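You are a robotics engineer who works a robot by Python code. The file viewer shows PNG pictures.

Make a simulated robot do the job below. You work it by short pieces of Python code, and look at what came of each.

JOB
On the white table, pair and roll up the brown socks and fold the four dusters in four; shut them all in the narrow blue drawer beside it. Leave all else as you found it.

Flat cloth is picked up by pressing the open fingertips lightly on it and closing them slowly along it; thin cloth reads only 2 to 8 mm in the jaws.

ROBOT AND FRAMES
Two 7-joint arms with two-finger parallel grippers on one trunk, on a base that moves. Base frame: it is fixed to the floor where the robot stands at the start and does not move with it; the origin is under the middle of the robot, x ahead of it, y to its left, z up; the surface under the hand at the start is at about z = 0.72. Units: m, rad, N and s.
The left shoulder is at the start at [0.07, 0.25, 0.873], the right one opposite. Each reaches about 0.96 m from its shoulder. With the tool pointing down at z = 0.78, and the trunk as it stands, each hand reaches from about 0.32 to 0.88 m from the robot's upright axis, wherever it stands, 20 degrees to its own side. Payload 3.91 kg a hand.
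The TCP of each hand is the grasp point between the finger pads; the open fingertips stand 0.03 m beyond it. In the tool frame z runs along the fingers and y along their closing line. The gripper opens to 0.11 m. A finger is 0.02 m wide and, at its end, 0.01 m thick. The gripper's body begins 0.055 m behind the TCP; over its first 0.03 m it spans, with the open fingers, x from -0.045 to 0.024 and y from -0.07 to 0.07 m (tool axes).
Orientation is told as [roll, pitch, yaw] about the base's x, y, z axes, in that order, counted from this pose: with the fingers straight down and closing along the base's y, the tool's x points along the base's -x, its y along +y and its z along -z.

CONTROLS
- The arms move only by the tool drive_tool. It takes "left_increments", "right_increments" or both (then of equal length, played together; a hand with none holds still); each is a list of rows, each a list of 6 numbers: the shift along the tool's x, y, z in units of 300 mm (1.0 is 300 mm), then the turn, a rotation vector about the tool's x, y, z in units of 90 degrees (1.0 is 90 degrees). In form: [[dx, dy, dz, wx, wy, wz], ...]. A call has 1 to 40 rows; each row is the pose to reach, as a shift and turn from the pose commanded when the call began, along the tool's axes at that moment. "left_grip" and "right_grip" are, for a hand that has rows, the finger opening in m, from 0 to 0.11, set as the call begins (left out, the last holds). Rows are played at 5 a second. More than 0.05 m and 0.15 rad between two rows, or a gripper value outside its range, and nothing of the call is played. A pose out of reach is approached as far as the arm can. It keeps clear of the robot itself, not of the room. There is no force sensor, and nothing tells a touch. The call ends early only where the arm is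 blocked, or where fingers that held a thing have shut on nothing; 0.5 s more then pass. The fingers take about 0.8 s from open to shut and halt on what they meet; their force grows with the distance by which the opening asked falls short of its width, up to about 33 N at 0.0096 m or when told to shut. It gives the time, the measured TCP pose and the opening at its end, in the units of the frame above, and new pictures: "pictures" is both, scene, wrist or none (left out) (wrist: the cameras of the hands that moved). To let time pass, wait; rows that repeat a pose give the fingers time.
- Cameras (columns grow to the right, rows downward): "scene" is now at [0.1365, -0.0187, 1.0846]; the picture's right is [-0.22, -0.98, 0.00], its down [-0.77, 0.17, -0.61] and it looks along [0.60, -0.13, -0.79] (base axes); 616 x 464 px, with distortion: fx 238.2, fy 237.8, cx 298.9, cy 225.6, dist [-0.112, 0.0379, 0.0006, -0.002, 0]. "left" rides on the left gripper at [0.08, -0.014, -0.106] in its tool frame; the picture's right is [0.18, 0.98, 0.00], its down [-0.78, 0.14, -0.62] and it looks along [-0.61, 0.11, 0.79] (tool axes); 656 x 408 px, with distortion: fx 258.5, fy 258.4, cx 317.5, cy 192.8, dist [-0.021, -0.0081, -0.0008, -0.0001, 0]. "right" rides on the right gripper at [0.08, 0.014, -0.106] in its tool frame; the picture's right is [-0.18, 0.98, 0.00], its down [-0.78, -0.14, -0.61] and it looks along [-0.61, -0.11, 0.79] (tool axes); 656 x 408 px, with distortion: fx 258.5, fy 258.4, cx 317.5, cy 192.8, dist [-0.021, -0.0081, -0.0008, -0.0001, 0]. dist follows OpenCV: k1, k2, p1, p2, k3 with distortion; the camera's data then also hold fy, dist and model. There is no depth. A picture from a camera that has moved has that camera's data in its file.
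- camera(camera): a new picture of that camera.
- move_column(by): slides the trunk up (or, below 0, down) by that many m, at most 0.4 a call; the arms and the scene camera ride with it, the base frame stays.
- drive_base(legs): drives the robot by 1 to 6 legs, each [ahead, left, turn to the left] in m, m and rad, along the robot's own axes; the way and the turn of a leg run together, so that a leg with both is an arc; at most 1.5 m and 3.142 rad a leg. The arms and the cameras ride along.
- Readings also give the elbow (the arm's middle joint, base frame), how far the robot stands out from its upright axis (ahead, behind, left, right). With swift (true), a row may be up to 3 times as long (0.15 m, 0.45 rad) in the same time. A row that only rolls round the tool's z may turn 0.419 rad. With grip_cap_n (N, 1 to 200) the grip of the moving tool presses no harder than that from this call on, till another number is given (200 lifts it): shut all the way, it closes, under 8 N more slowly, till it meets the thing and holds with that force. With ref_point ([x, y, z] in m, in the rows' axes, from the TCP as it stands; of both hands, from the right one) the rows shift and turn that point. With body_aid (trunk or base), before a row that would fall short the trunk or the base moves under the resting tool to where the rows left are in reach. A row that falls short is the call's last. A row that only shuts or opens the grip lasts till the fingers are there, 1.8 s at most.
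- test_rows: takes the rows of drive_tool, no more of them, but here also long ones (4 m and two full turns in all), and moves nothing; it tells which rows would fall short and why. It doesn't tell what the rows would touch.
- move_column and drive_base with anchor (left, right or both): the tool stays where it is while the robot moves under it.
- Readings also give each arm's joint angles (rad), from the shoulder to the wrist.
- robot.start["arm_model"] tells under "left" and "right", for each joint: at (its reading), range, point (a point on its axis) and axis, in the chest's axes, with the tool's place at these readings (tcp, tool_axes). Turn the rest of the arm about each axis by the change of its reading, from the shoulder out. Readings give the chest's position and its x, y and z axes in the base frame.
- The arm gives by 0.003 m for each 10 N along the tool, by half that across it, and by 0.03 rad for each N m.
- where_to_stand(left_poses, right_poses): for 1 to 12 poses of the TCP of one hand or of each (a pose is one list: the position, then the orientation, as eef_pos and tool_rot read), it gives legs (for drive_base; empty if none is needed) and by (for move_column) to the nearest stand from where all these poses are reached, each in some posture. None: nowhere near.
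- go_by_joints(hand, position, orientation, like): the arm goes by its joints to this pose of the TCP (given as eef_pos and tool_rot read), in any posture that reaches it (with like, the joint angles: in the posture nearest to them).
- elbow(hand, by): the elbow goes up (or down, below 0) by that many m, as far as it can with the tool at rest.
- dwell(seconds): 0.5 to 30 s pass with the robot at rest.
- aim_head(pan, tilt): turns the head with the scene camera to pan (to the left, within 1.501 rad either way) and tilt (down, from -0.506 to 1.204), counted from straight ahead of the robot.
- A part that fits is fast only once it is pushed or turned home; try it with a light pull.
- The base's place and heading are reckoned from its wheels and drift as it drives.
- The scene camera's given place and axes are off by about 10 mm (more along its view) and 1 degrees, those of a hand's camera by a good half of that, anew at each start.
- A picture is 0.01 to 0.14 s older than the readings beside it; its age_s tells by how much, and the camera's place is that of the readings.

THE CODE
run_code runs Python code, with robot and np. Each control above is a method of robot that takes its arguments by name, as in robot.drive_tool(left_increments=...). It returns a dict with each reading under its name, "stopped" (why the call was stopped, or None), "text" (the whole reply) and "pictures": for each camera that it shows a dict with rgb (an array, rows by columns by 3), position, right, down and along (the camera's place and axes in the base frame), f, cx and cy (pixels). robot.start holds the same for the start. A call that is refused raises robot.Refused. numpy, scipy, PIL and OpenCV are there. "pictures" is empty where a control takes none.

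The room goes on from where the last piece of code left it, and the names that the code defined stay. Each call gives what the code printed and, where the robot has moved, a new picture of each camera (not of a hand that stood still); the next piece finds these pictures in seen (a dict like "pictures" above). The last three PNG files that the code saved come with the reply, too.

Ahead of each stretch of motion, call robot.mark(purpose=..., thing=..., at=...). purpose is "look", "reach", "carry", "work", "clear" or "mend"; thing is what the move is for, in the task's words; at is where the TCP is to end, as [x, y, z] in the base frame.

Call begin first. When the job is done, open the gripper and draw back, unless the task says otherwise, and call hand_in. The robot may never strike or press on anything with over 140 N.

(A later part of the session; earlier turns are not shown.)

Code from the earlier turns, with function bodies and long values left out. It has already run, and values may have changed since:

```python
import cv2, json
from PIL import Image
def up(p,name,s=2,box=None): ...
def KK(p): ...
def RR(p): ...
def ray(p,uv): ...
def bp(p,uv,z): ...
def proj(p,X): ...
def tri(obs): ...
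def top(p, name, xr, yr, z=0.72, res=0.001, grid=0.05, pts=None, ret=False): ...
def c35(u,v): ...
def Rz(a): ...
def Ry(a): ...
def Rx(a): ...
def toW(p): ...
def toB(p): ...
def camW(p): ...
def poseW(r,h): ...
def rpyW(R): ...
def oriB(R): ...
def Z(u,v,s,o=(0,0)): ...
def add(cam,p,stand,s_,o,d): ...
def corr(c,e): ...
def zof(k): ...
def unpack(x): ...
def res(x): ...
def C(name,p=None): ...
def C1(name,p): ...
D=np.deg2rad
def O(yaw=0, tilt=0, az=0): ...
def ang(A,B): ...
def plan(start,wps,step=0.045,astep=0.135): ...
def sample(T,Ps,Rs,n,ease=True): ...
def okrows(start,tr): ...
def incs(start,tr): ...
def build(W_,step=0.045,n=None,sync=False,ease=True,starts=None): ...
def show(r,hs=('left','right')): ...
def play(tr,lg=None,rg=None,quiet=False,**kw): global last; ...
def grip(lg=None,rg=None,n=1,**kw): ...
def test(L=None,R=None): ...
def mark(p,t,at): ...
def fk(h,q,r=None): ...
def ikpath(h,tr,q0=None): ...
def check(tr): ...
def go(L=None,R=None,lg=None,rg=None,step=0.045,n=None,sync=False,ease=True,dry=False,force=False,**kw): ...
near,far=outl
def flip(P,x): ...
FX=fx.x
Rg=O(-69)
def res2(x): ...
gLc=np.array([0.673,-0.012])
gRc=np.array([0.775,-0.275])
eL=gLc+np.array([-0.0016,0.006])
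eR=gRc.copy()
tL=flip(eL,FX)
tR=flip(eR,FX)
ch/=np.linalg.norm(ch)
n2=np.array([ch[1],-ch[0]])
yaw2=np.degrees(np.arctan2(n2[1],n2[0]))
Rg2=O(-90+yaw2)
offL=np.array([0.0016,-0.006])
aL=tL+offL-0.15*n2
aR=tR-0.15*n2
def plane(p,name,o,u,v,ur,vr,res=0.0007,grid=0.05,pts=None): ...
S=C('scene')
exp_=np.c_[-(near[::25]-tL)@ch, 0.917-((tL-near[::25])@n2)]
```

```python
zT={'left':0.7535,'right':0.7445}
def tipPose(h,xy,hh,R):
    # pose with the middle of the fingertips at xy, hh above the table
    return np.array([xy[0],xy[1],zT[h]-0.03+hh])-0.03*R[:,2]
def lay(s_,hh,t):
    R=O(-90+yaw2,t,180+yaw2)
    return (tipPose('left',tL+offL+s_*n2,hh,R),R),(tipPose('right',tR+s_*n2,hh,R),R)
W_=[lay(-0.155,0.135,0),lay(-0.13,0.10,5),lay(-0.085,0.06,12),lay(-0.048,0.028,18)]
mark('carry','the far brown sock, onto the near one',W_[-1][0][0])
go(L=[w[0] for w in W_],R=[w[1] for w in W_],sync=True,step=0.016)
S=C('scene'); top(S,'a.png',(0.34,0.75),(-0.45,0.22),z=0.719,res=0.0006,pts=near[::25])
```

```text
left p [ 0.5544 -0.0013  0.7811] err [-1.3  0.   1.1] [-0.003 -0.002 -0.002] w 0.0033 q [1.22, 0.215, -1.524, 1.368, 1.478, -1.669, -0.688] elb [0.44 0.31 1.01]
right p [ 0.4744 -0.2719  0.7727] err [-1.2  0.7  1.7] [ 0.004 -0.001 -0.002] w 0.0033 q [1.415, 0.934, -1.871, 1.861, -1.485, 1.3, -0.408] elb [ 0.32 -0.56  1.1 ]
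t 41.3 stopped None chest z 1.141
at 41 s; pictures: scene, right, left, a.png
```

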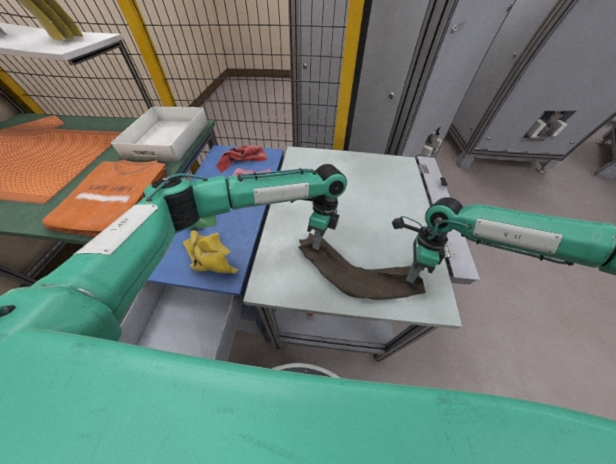

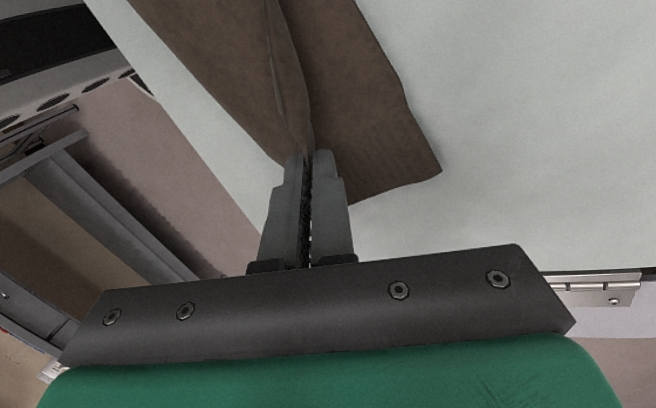

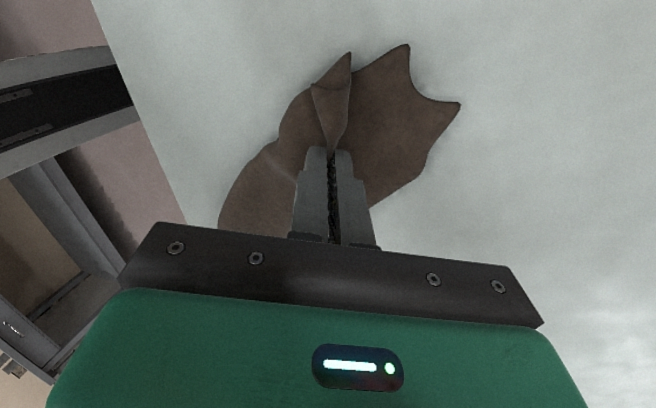

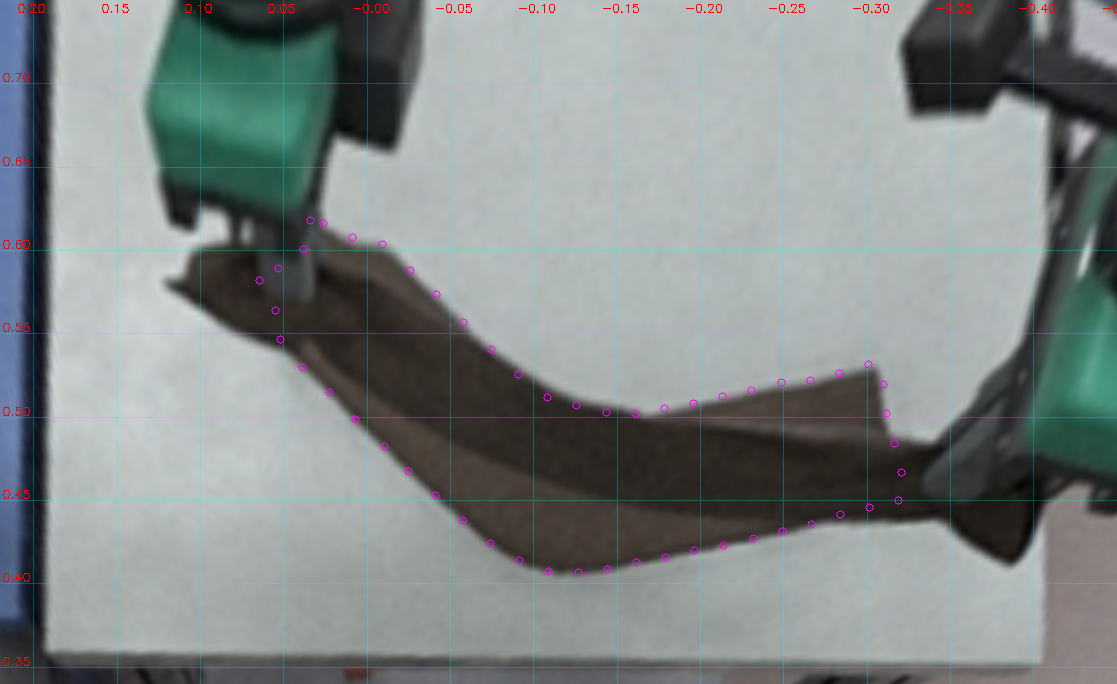

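```python
def snap(name): 
    return C(name,robot.camera(camera=name)['pictures'][name])
S=C('scene'); top(S,'a.png',(0.34,0.75),(-0.45,0.22),z=0.719,res=0.0006,pts=near[::25])
up(seen['left'],'b.png',4,(200,20,490,260)); up(seen['right'],'c.png',3,(100,0,490,260))
```

```text
at 41 s; pictures: a.png, b.png, c.png
```

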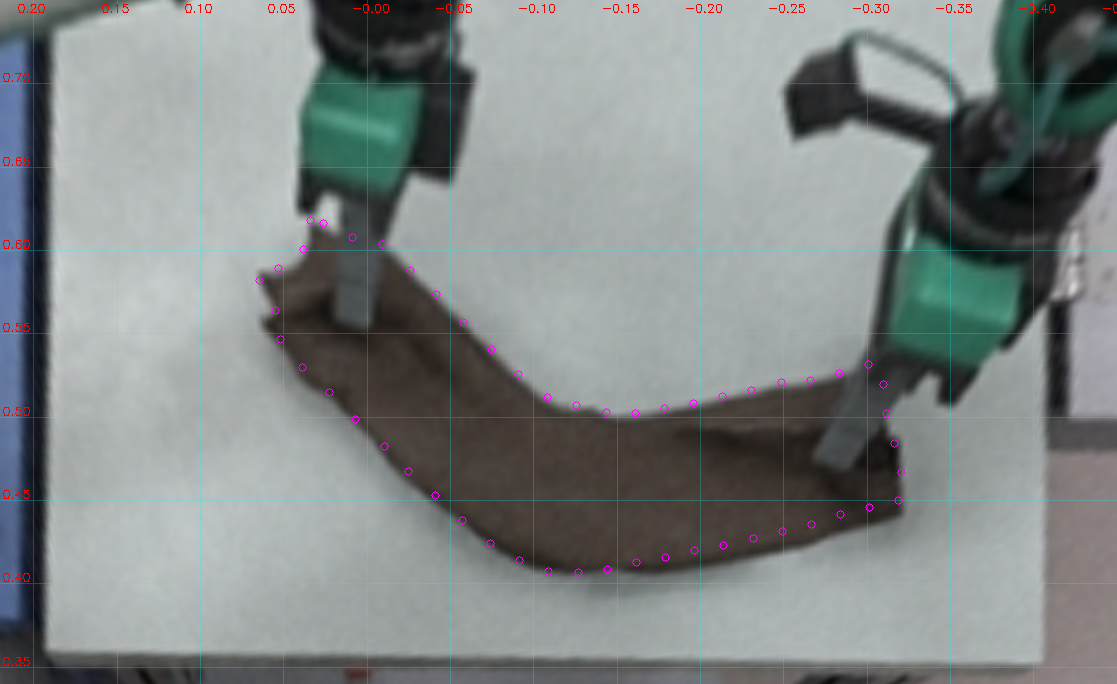

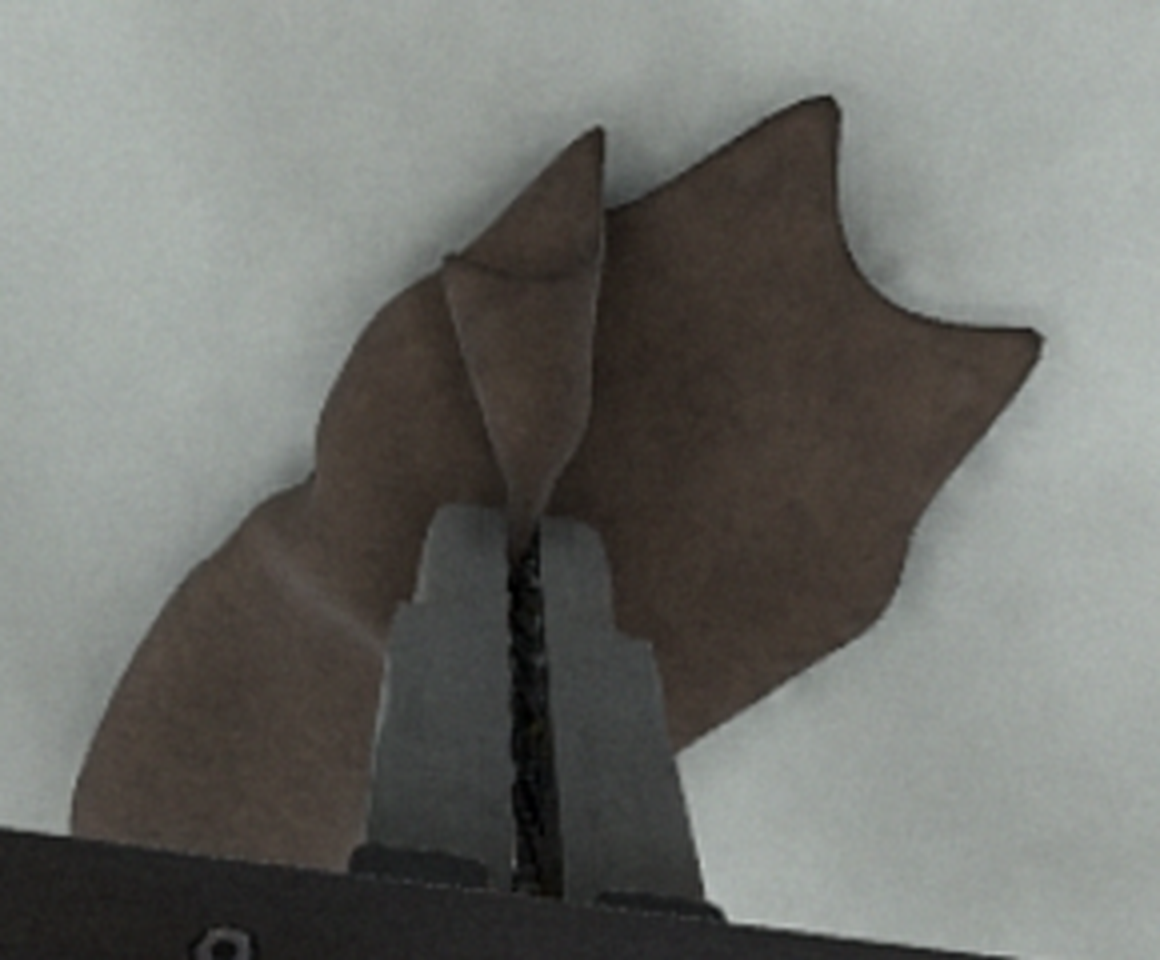

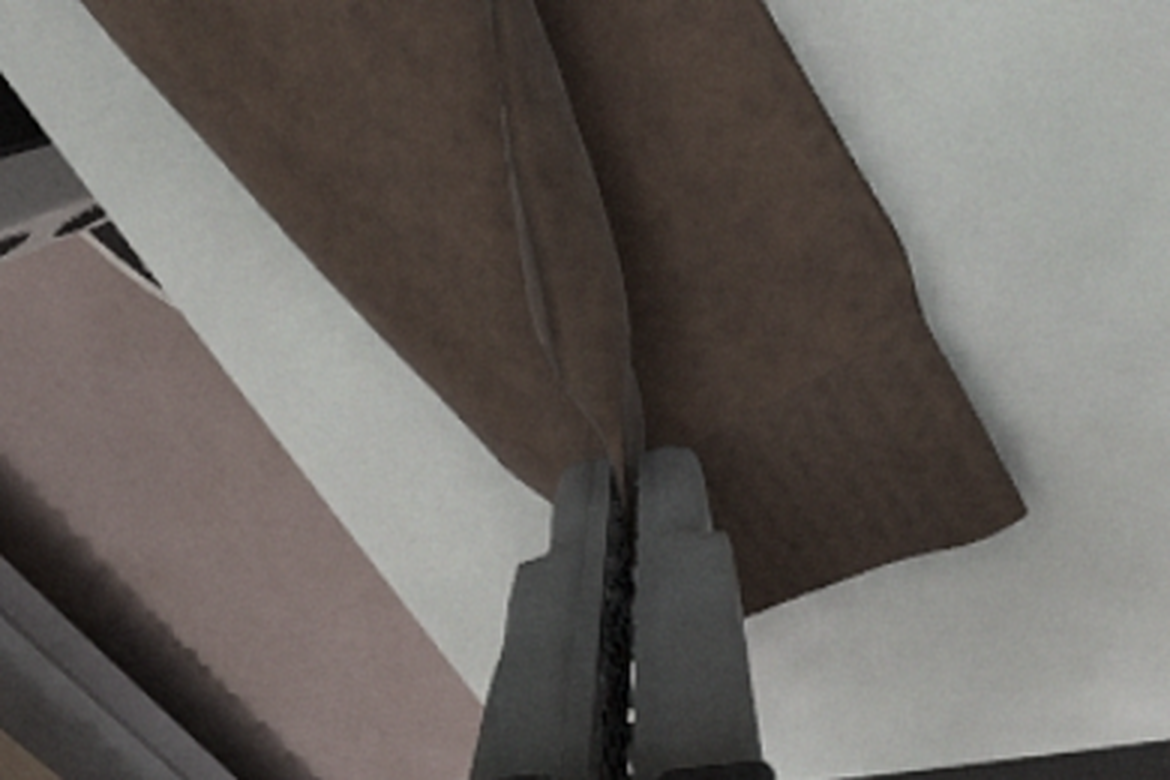

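```python
W_=[lay(-0.028,0.017,24)]
go(L=[w[0] for w in W_],R=[w[1] for w in W_],sync=True,step=0.012,quiet=True)
mark('clear','the paired brown socks',lay(-0.0,0.09,10)[0][0])
grip(lg=0.06,rg=0.06,quiet=True)
W_=[lay(-0.015,0.03,22),lay(-0.0,0.09,10)]
go(L=[w[0] for w in W_],R=[w[1] for w in W_],sync=True,step=0.025)
S=snap('scene'); top(S,'a.png',(0.34,0.75),(-0.45,0.22),z=0.719,res=0.0006,pts=near[::25])
```

```text
left p [ 0.5972 -0.0143  0.8446] err [-0.7 -1.   1.6] [-0.001 -0.001  0.   ] w 0.0596 q [1.318, 0.199, -1.482, 1.358, 1.452, -1.663, -0.693] elb [0.46 0.31 1.05]
right p [ 0.5169 -0.2842  0.8357] err [-0.9  0.4  1.7] [0.    0.001 0.001] w 0.0603 q [1.517, 0.956, -1.813, 1.874, -1.524, 1.37, -0.396] elb [ 0.32 -0.57  1.12]
t 45.0 stopped None chest z 1.1423
at 45 s; pictures: scene, right, left, a.png
```

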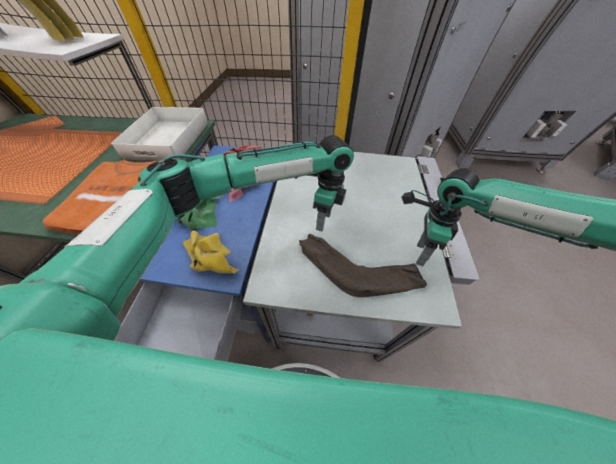

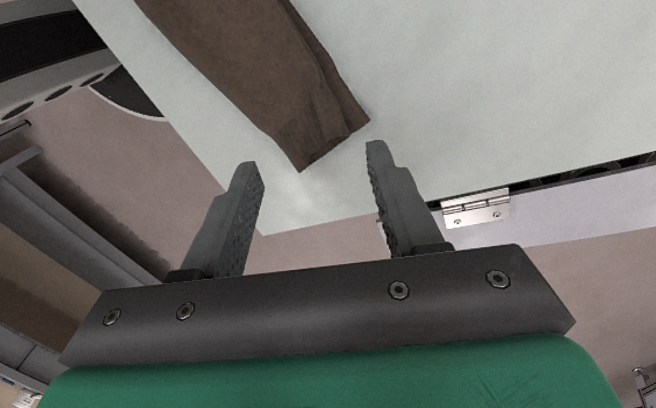

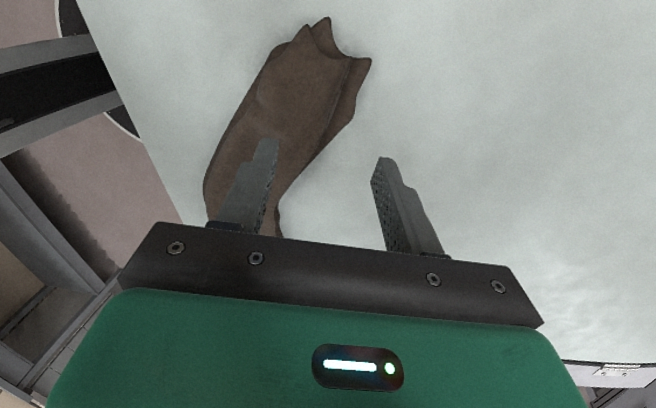

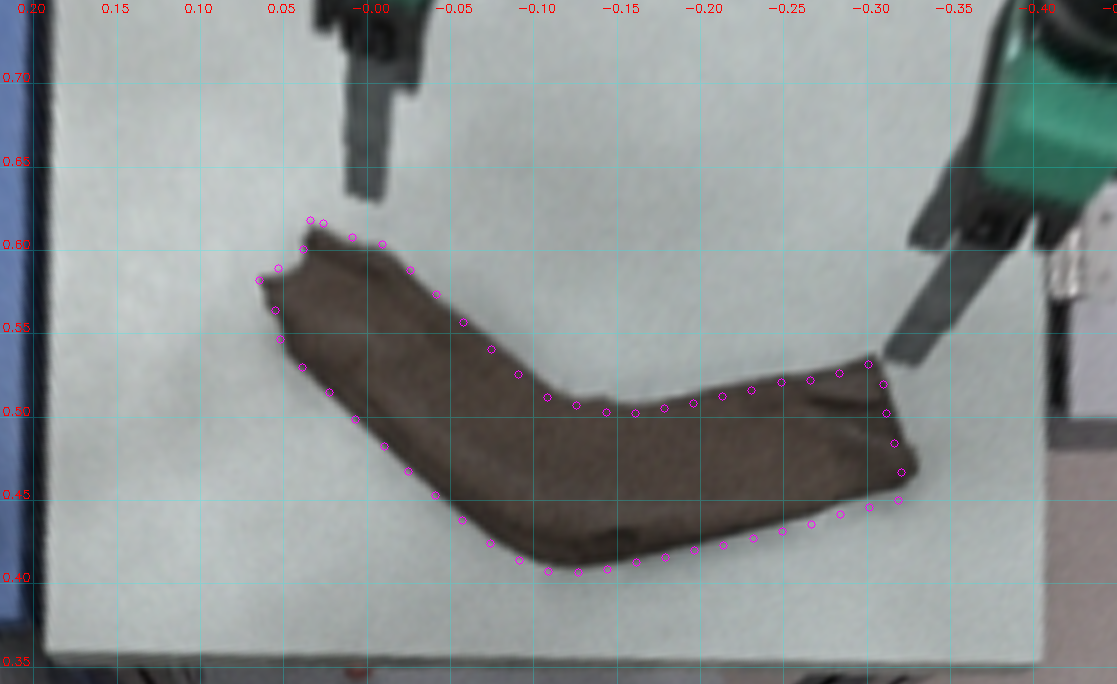

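```python
up(seen['left'],'b.png',5,(180,0,400,240)); up(seen['right'],'c.png',5,(130,0,400,190))
top(C('left'),'a.png',(0.44,0.66),(-0.12,0.1),z=0.728,res=0.0003,grid=0.02)
```

```text
at 45 s; pictures: b.png, c.png, a.png
```

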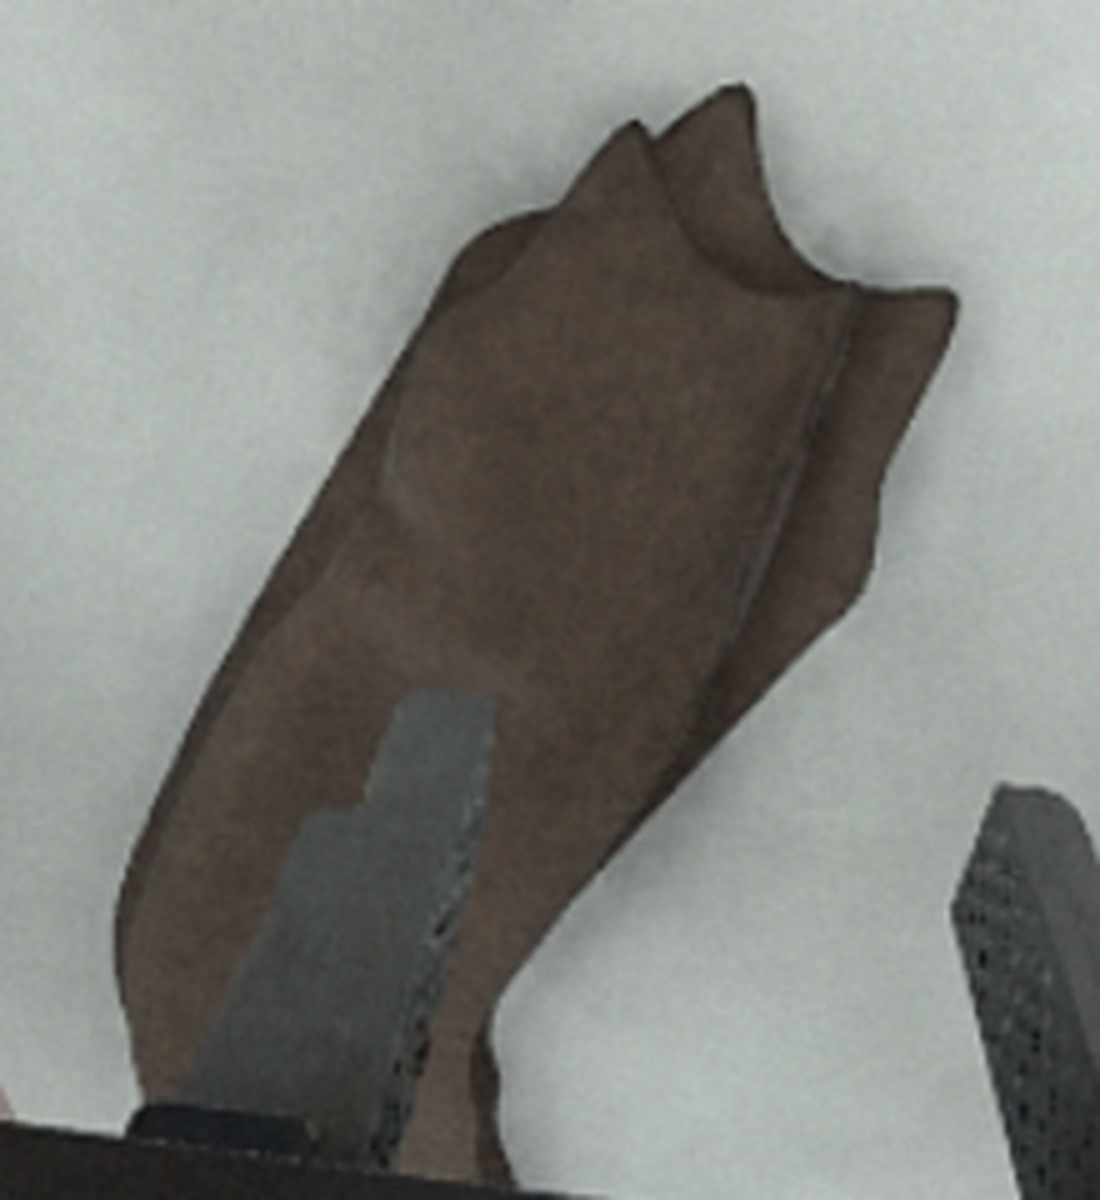

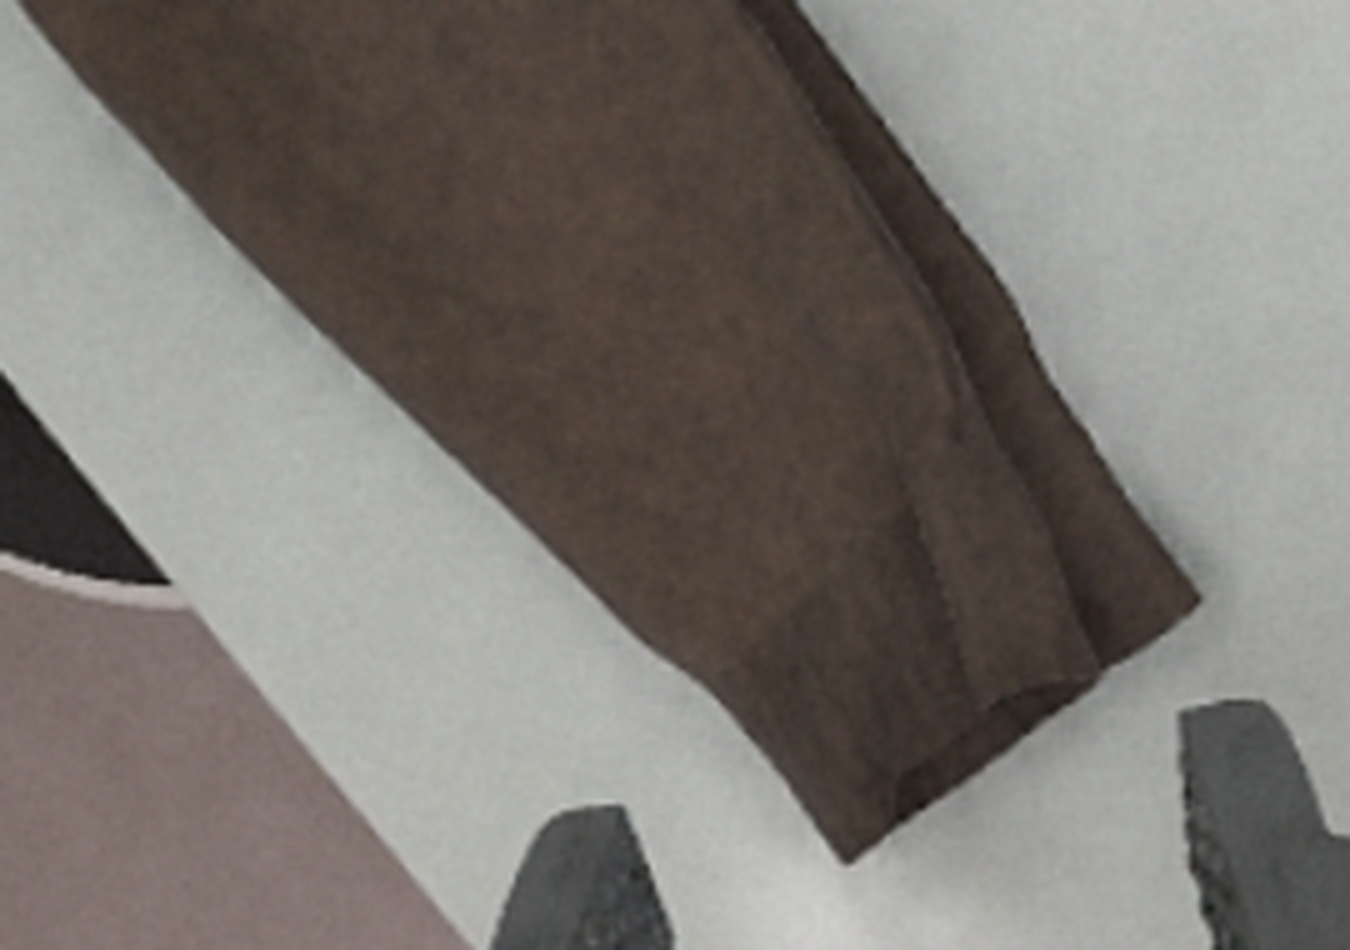

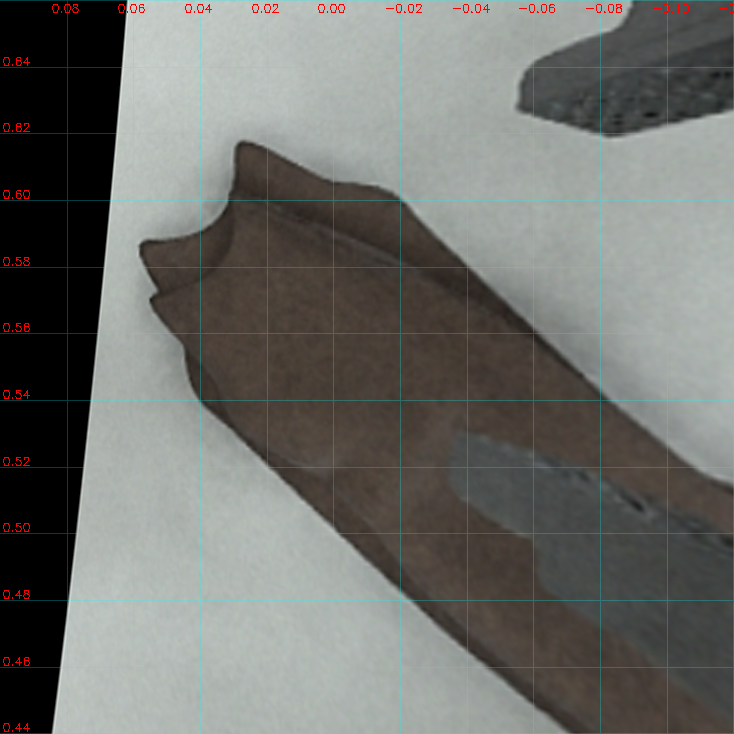

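```python
def dvec(az): return np.array([np.cos(D(az)),np.sin(D(az))])
def rollPose(xy,hh,az,tilt,h='left'):
    # closing line along az; tilt>0: fingers point along az (hand leans back)
    R=O(az-270,tilt,az); return tipPose(h,xy,hh,R),R
e0=np.array([0.592,0.034]); az=227.7; d=dvec(az)
c0=e0+0.015*d
mark('reach','the toes of the paired socks',rollPose(c0,0,az,6)[0])
r=go(L=[rollPose(c0,0.03,az,6),(*rollPose(c0,0.0,az,6),0.012)],R=[((0.50,-0.40,0.92),O(-70))],lg=0.042,step=0.03)
```

```text
left p [0.5831 0.0243 0.7565] err [-0.9 -0.9  3.2] [-0.005  0.001  0.   ] w 0.0414 q [1.129, 0.349, -1.45, 1.485, 1.257, -1.454, 0.379] elb [0.42 0.37 0.98]
right p [ 0.4993 -0.3997  0.9216] err [-0.7  0.3  1.6] [ 0.005 -0.    -0.003] w 0.0603 q [1.663, 1.274, -1.761, 2.002, -1.588, 1.463, -1.189] elb [ 0.21 -0.63  1.15]
t 47.9 stopped None chest z 1.1434
at 48 s; pictures: scene, right, left
```

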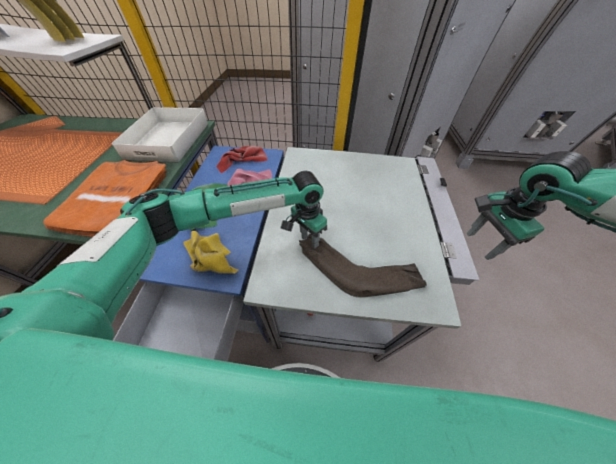

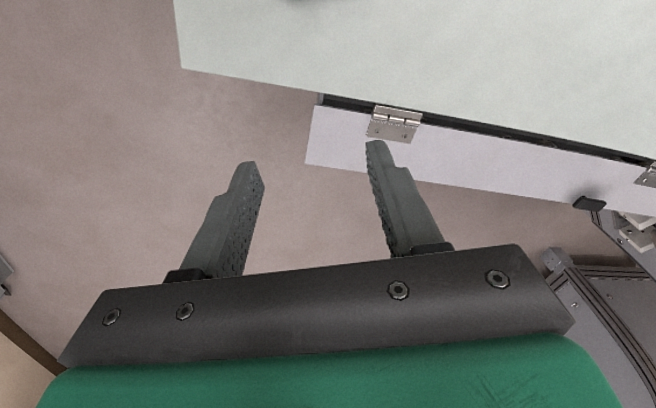

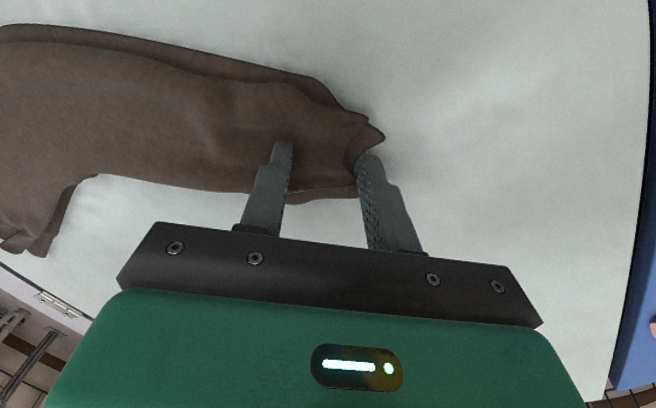

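```python
r=grip(lg=0.0,grip_cap_n=25)
up(snap('left'),'a.png',4,(150,30,450,250))
mark('work','roll up the brown socks',rollPose(e0+0.04*d,0.036,az,-20)[0])
r=go(L=[rollPose(e0+0.022*d,0.022,az,-3),rollPose(e0+0.042*d,0.036,az,-20)],step=0.012)
up(snap('left'),'b.png',4,(150,30,450,250)); up(snap('scene'),'c.png',8,(270,190,400,300))
```

```text
left p [0.5832 0.0242 0.7561] err [-0.8 -1.   2.8] [-0.002 -0.002 -0.002] w 0.0033 q [1.141, 0.349, -1.47, 1.487, 1.267, -1.443, 0.382] elb [0.42 0.37 0.99]
t 49.2 stopped None chest z 1.1422
left p [ 0.5557 -0.005   0.7894] err [-1.1 -0.3  1.7] [-0.002  0.005 -0.002] w 0.0026 q [1.25, 0.208, -1.635, 1.632, 0.984, -1.688, 0.71] elb [0.45 0.31 1.02]
t 51.0 stopped None chest z 1.1421
at 51 s; pictures: scene, left, a.png, b.png, c.png
```

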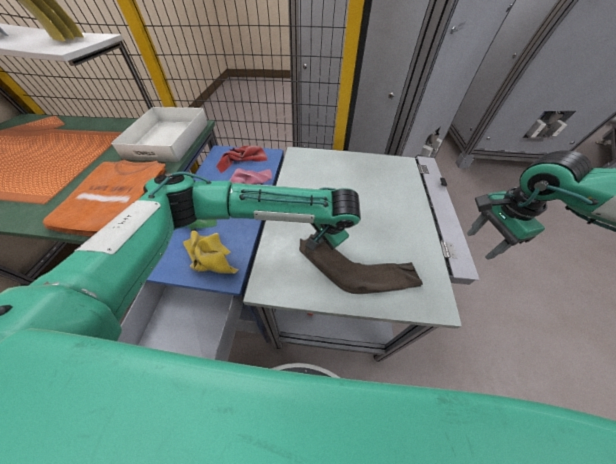

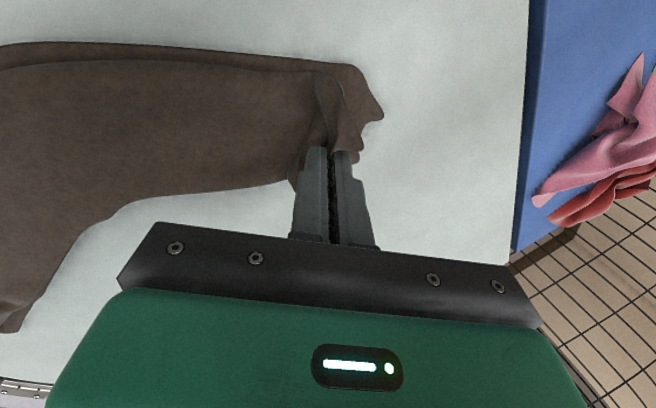

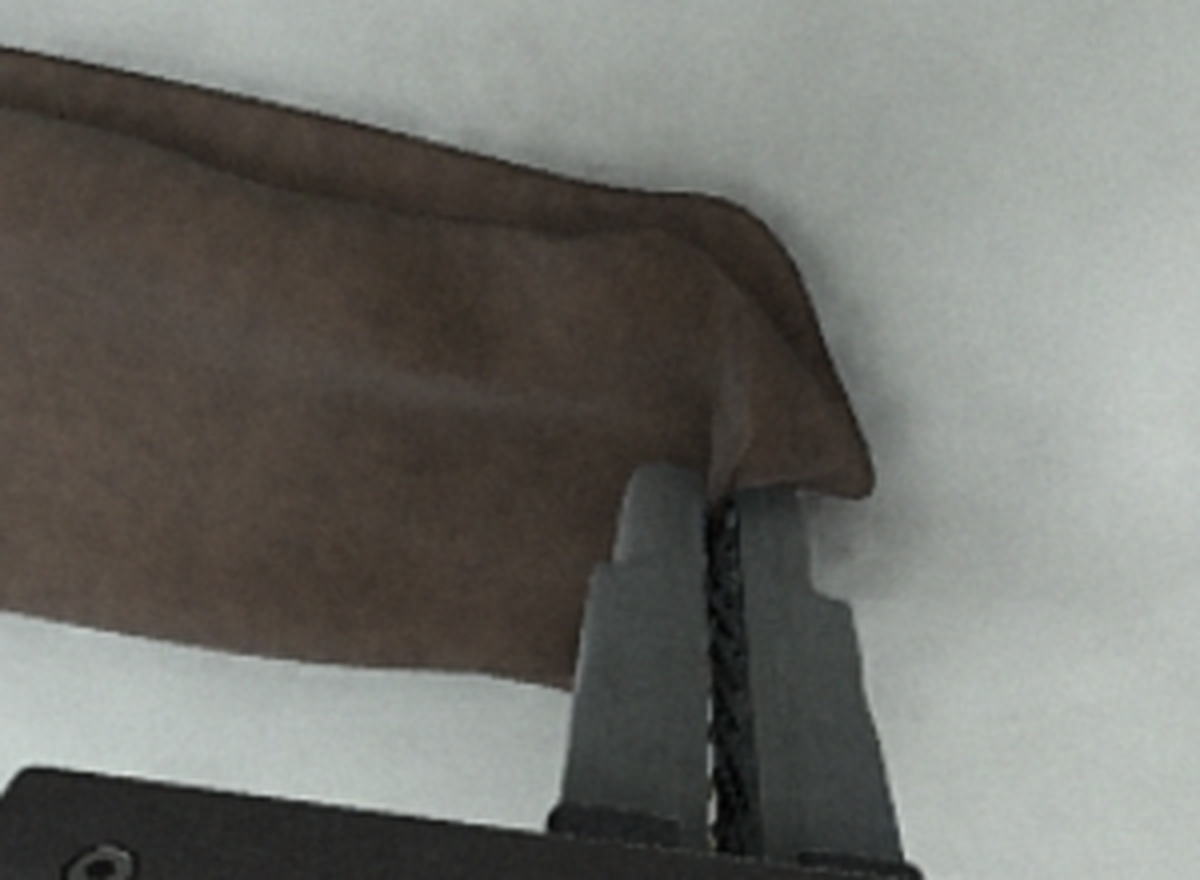

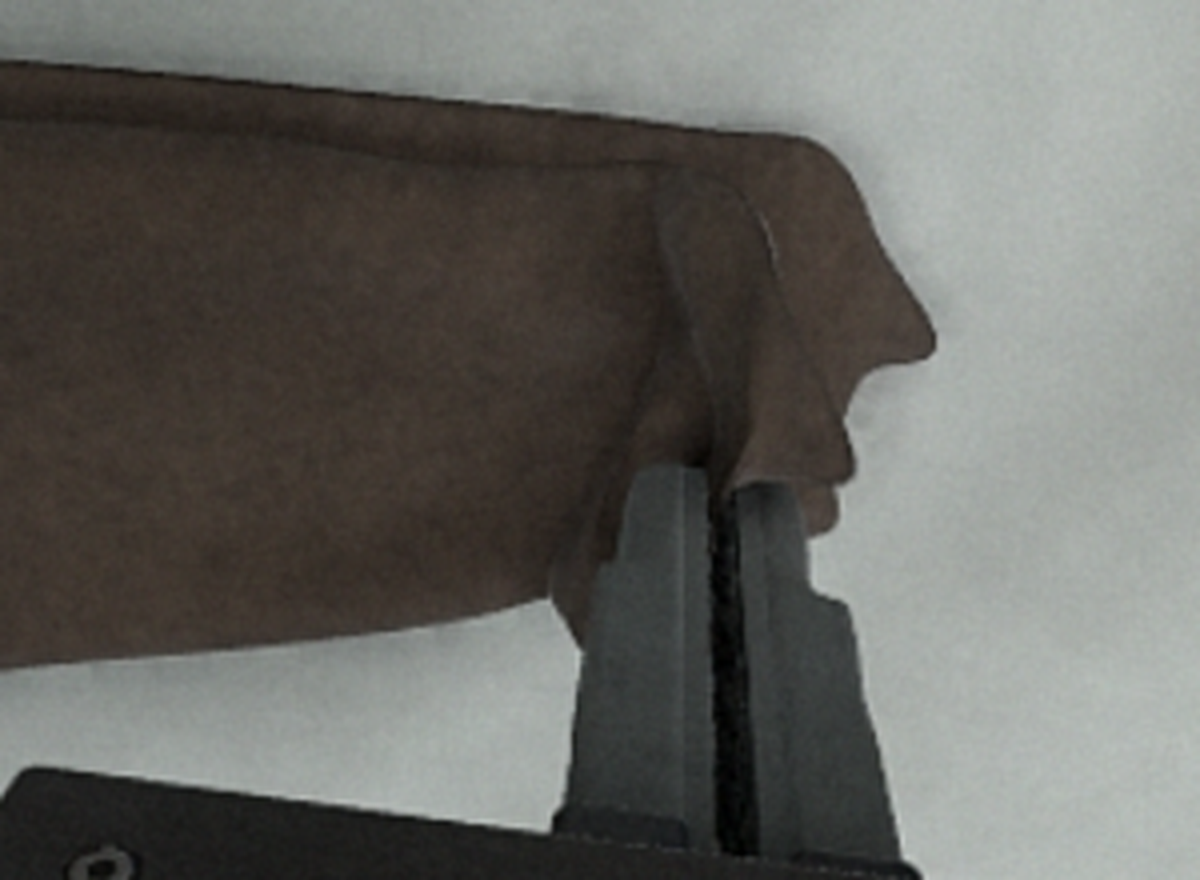

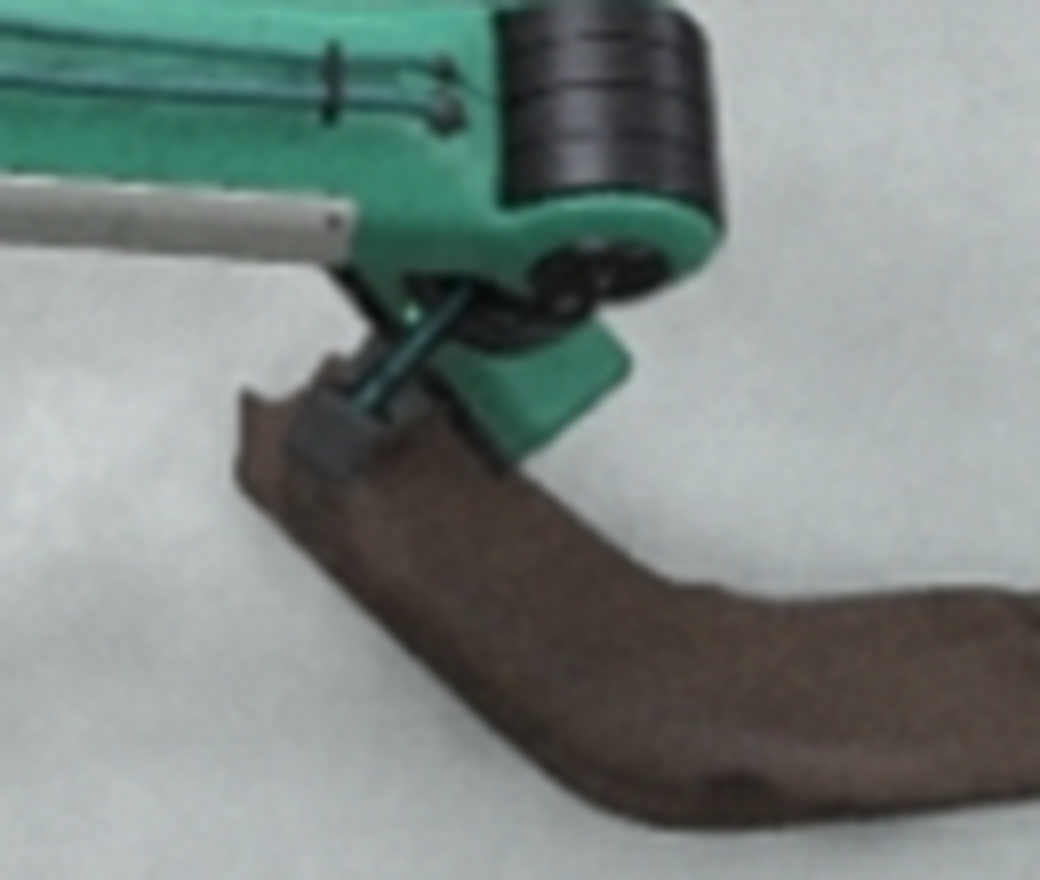

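```python
r=go(L=[rollPose(e0+0.066*d,0.028,az,-28),rollPose(e0+0.082*d,0.014,az,-35)],step=0.012)
up(snap('left'),'b.png',4,(150,30,450,250)); up(snap('scene'),'c.png',8,(270,190,400,300))
```

```text
left p [ 0.5237 -0.0399  0.7638] err [-1.5 -0.5  1.7] [-0.003 -0.001  0.   ] w 0.0026 q [1.241, 0.033, -1.792, 1.588, 0.84, -1.831, 0.883] elb [0.45 0.24 1.01]
t 52.7 stopped None chest z 1.1411
at 53 s; pictures: scene, left, b.png, c.png
```

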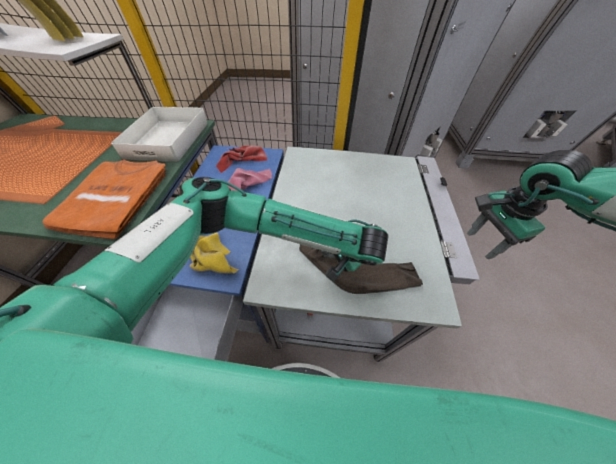

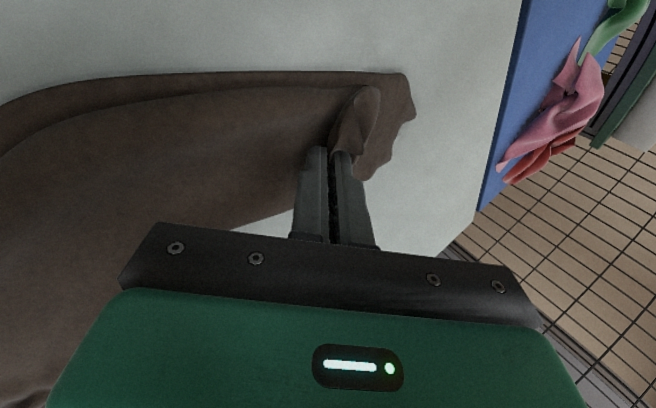

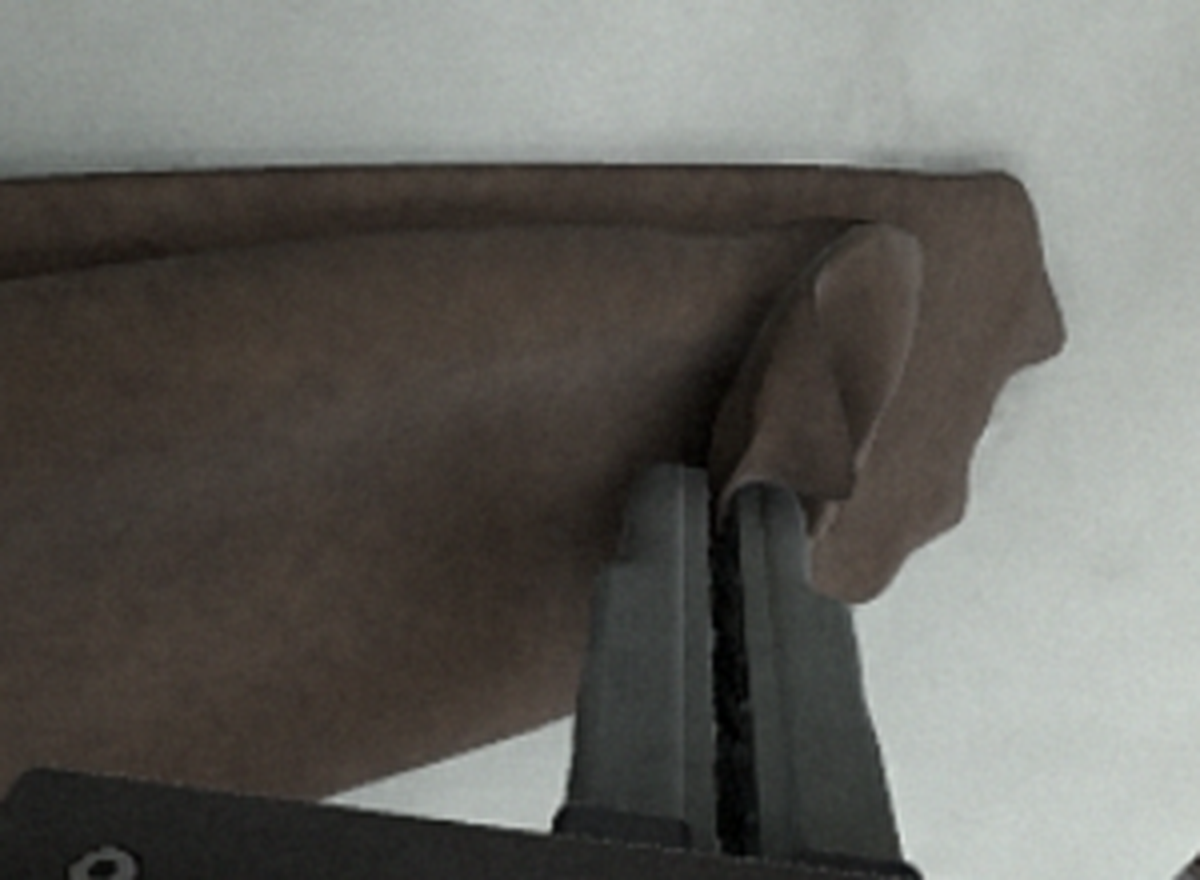

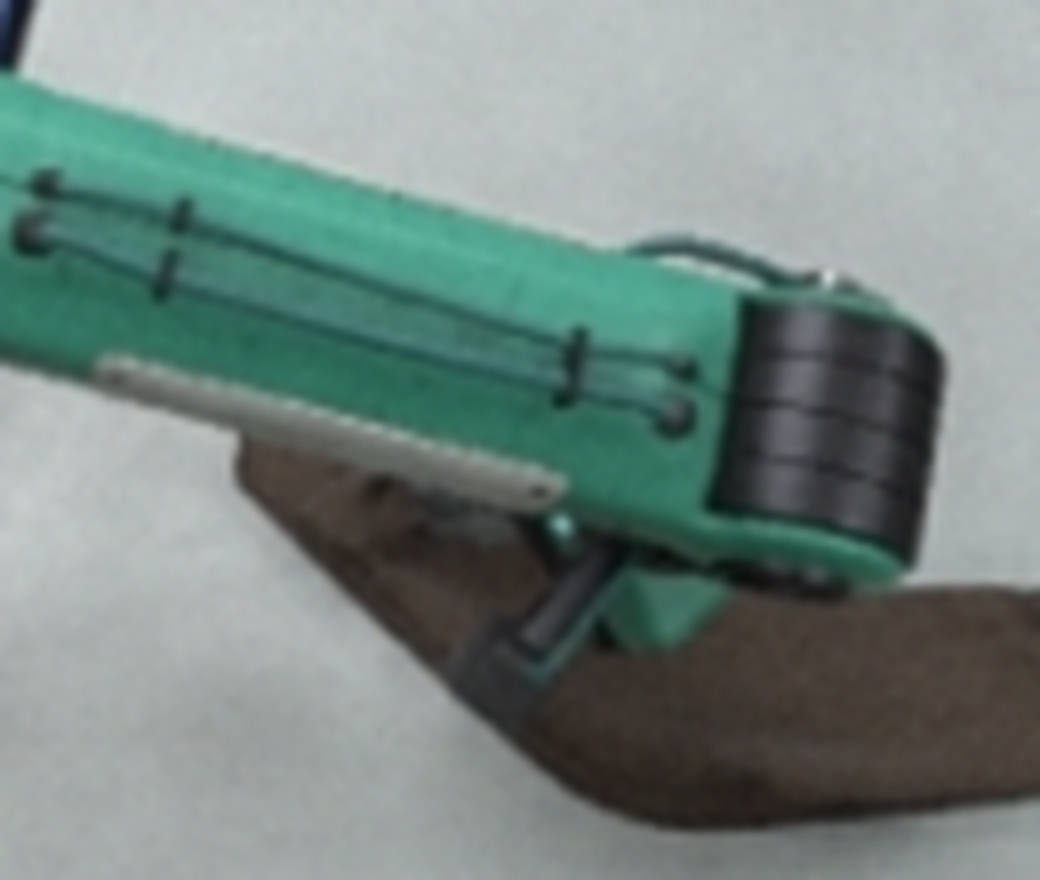

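```python
mark('reach','the toe of the lower sock',rollPose(e0+0.012*d,0.045,az,0)[0])
r=go(L=[rollPose(e0+0.088*d,0.022,az,-35)],lg=0.02,n=2,quiet=True)
r=go(L=[rollPose(e0+0.095*d,0.045,az,-28),rollPose(e0+0.05*d,0.06,az,-12),rollPose(e0+0.012*d,0.045,az,0)],lg=0.04,step=0.025)
Lc=snap('left'); up(Lc,'b.png',4,(150,0,450,220)); top(Lc,'a.png',(0.44,0.66),(-0.12,0.1),z=0.728,res=0.0003,grid=0.02,pts=[e0+k*0.02*d for k in range(6)])
```

```text
left p [0.5825 0.0247 0.7998] err [-1.4 -0.4  1.3] [-0.002  0.003 -0.005] w 0.0396 q [1.22, 0.347, -1.484, 1.567, 1.243, -1.534, 0.466] elb [0.43 0.37 1.01]
t 55.2 stopped None chest z 1.1414
at 55 s; pictures: scene, left, b.png, a.png
```

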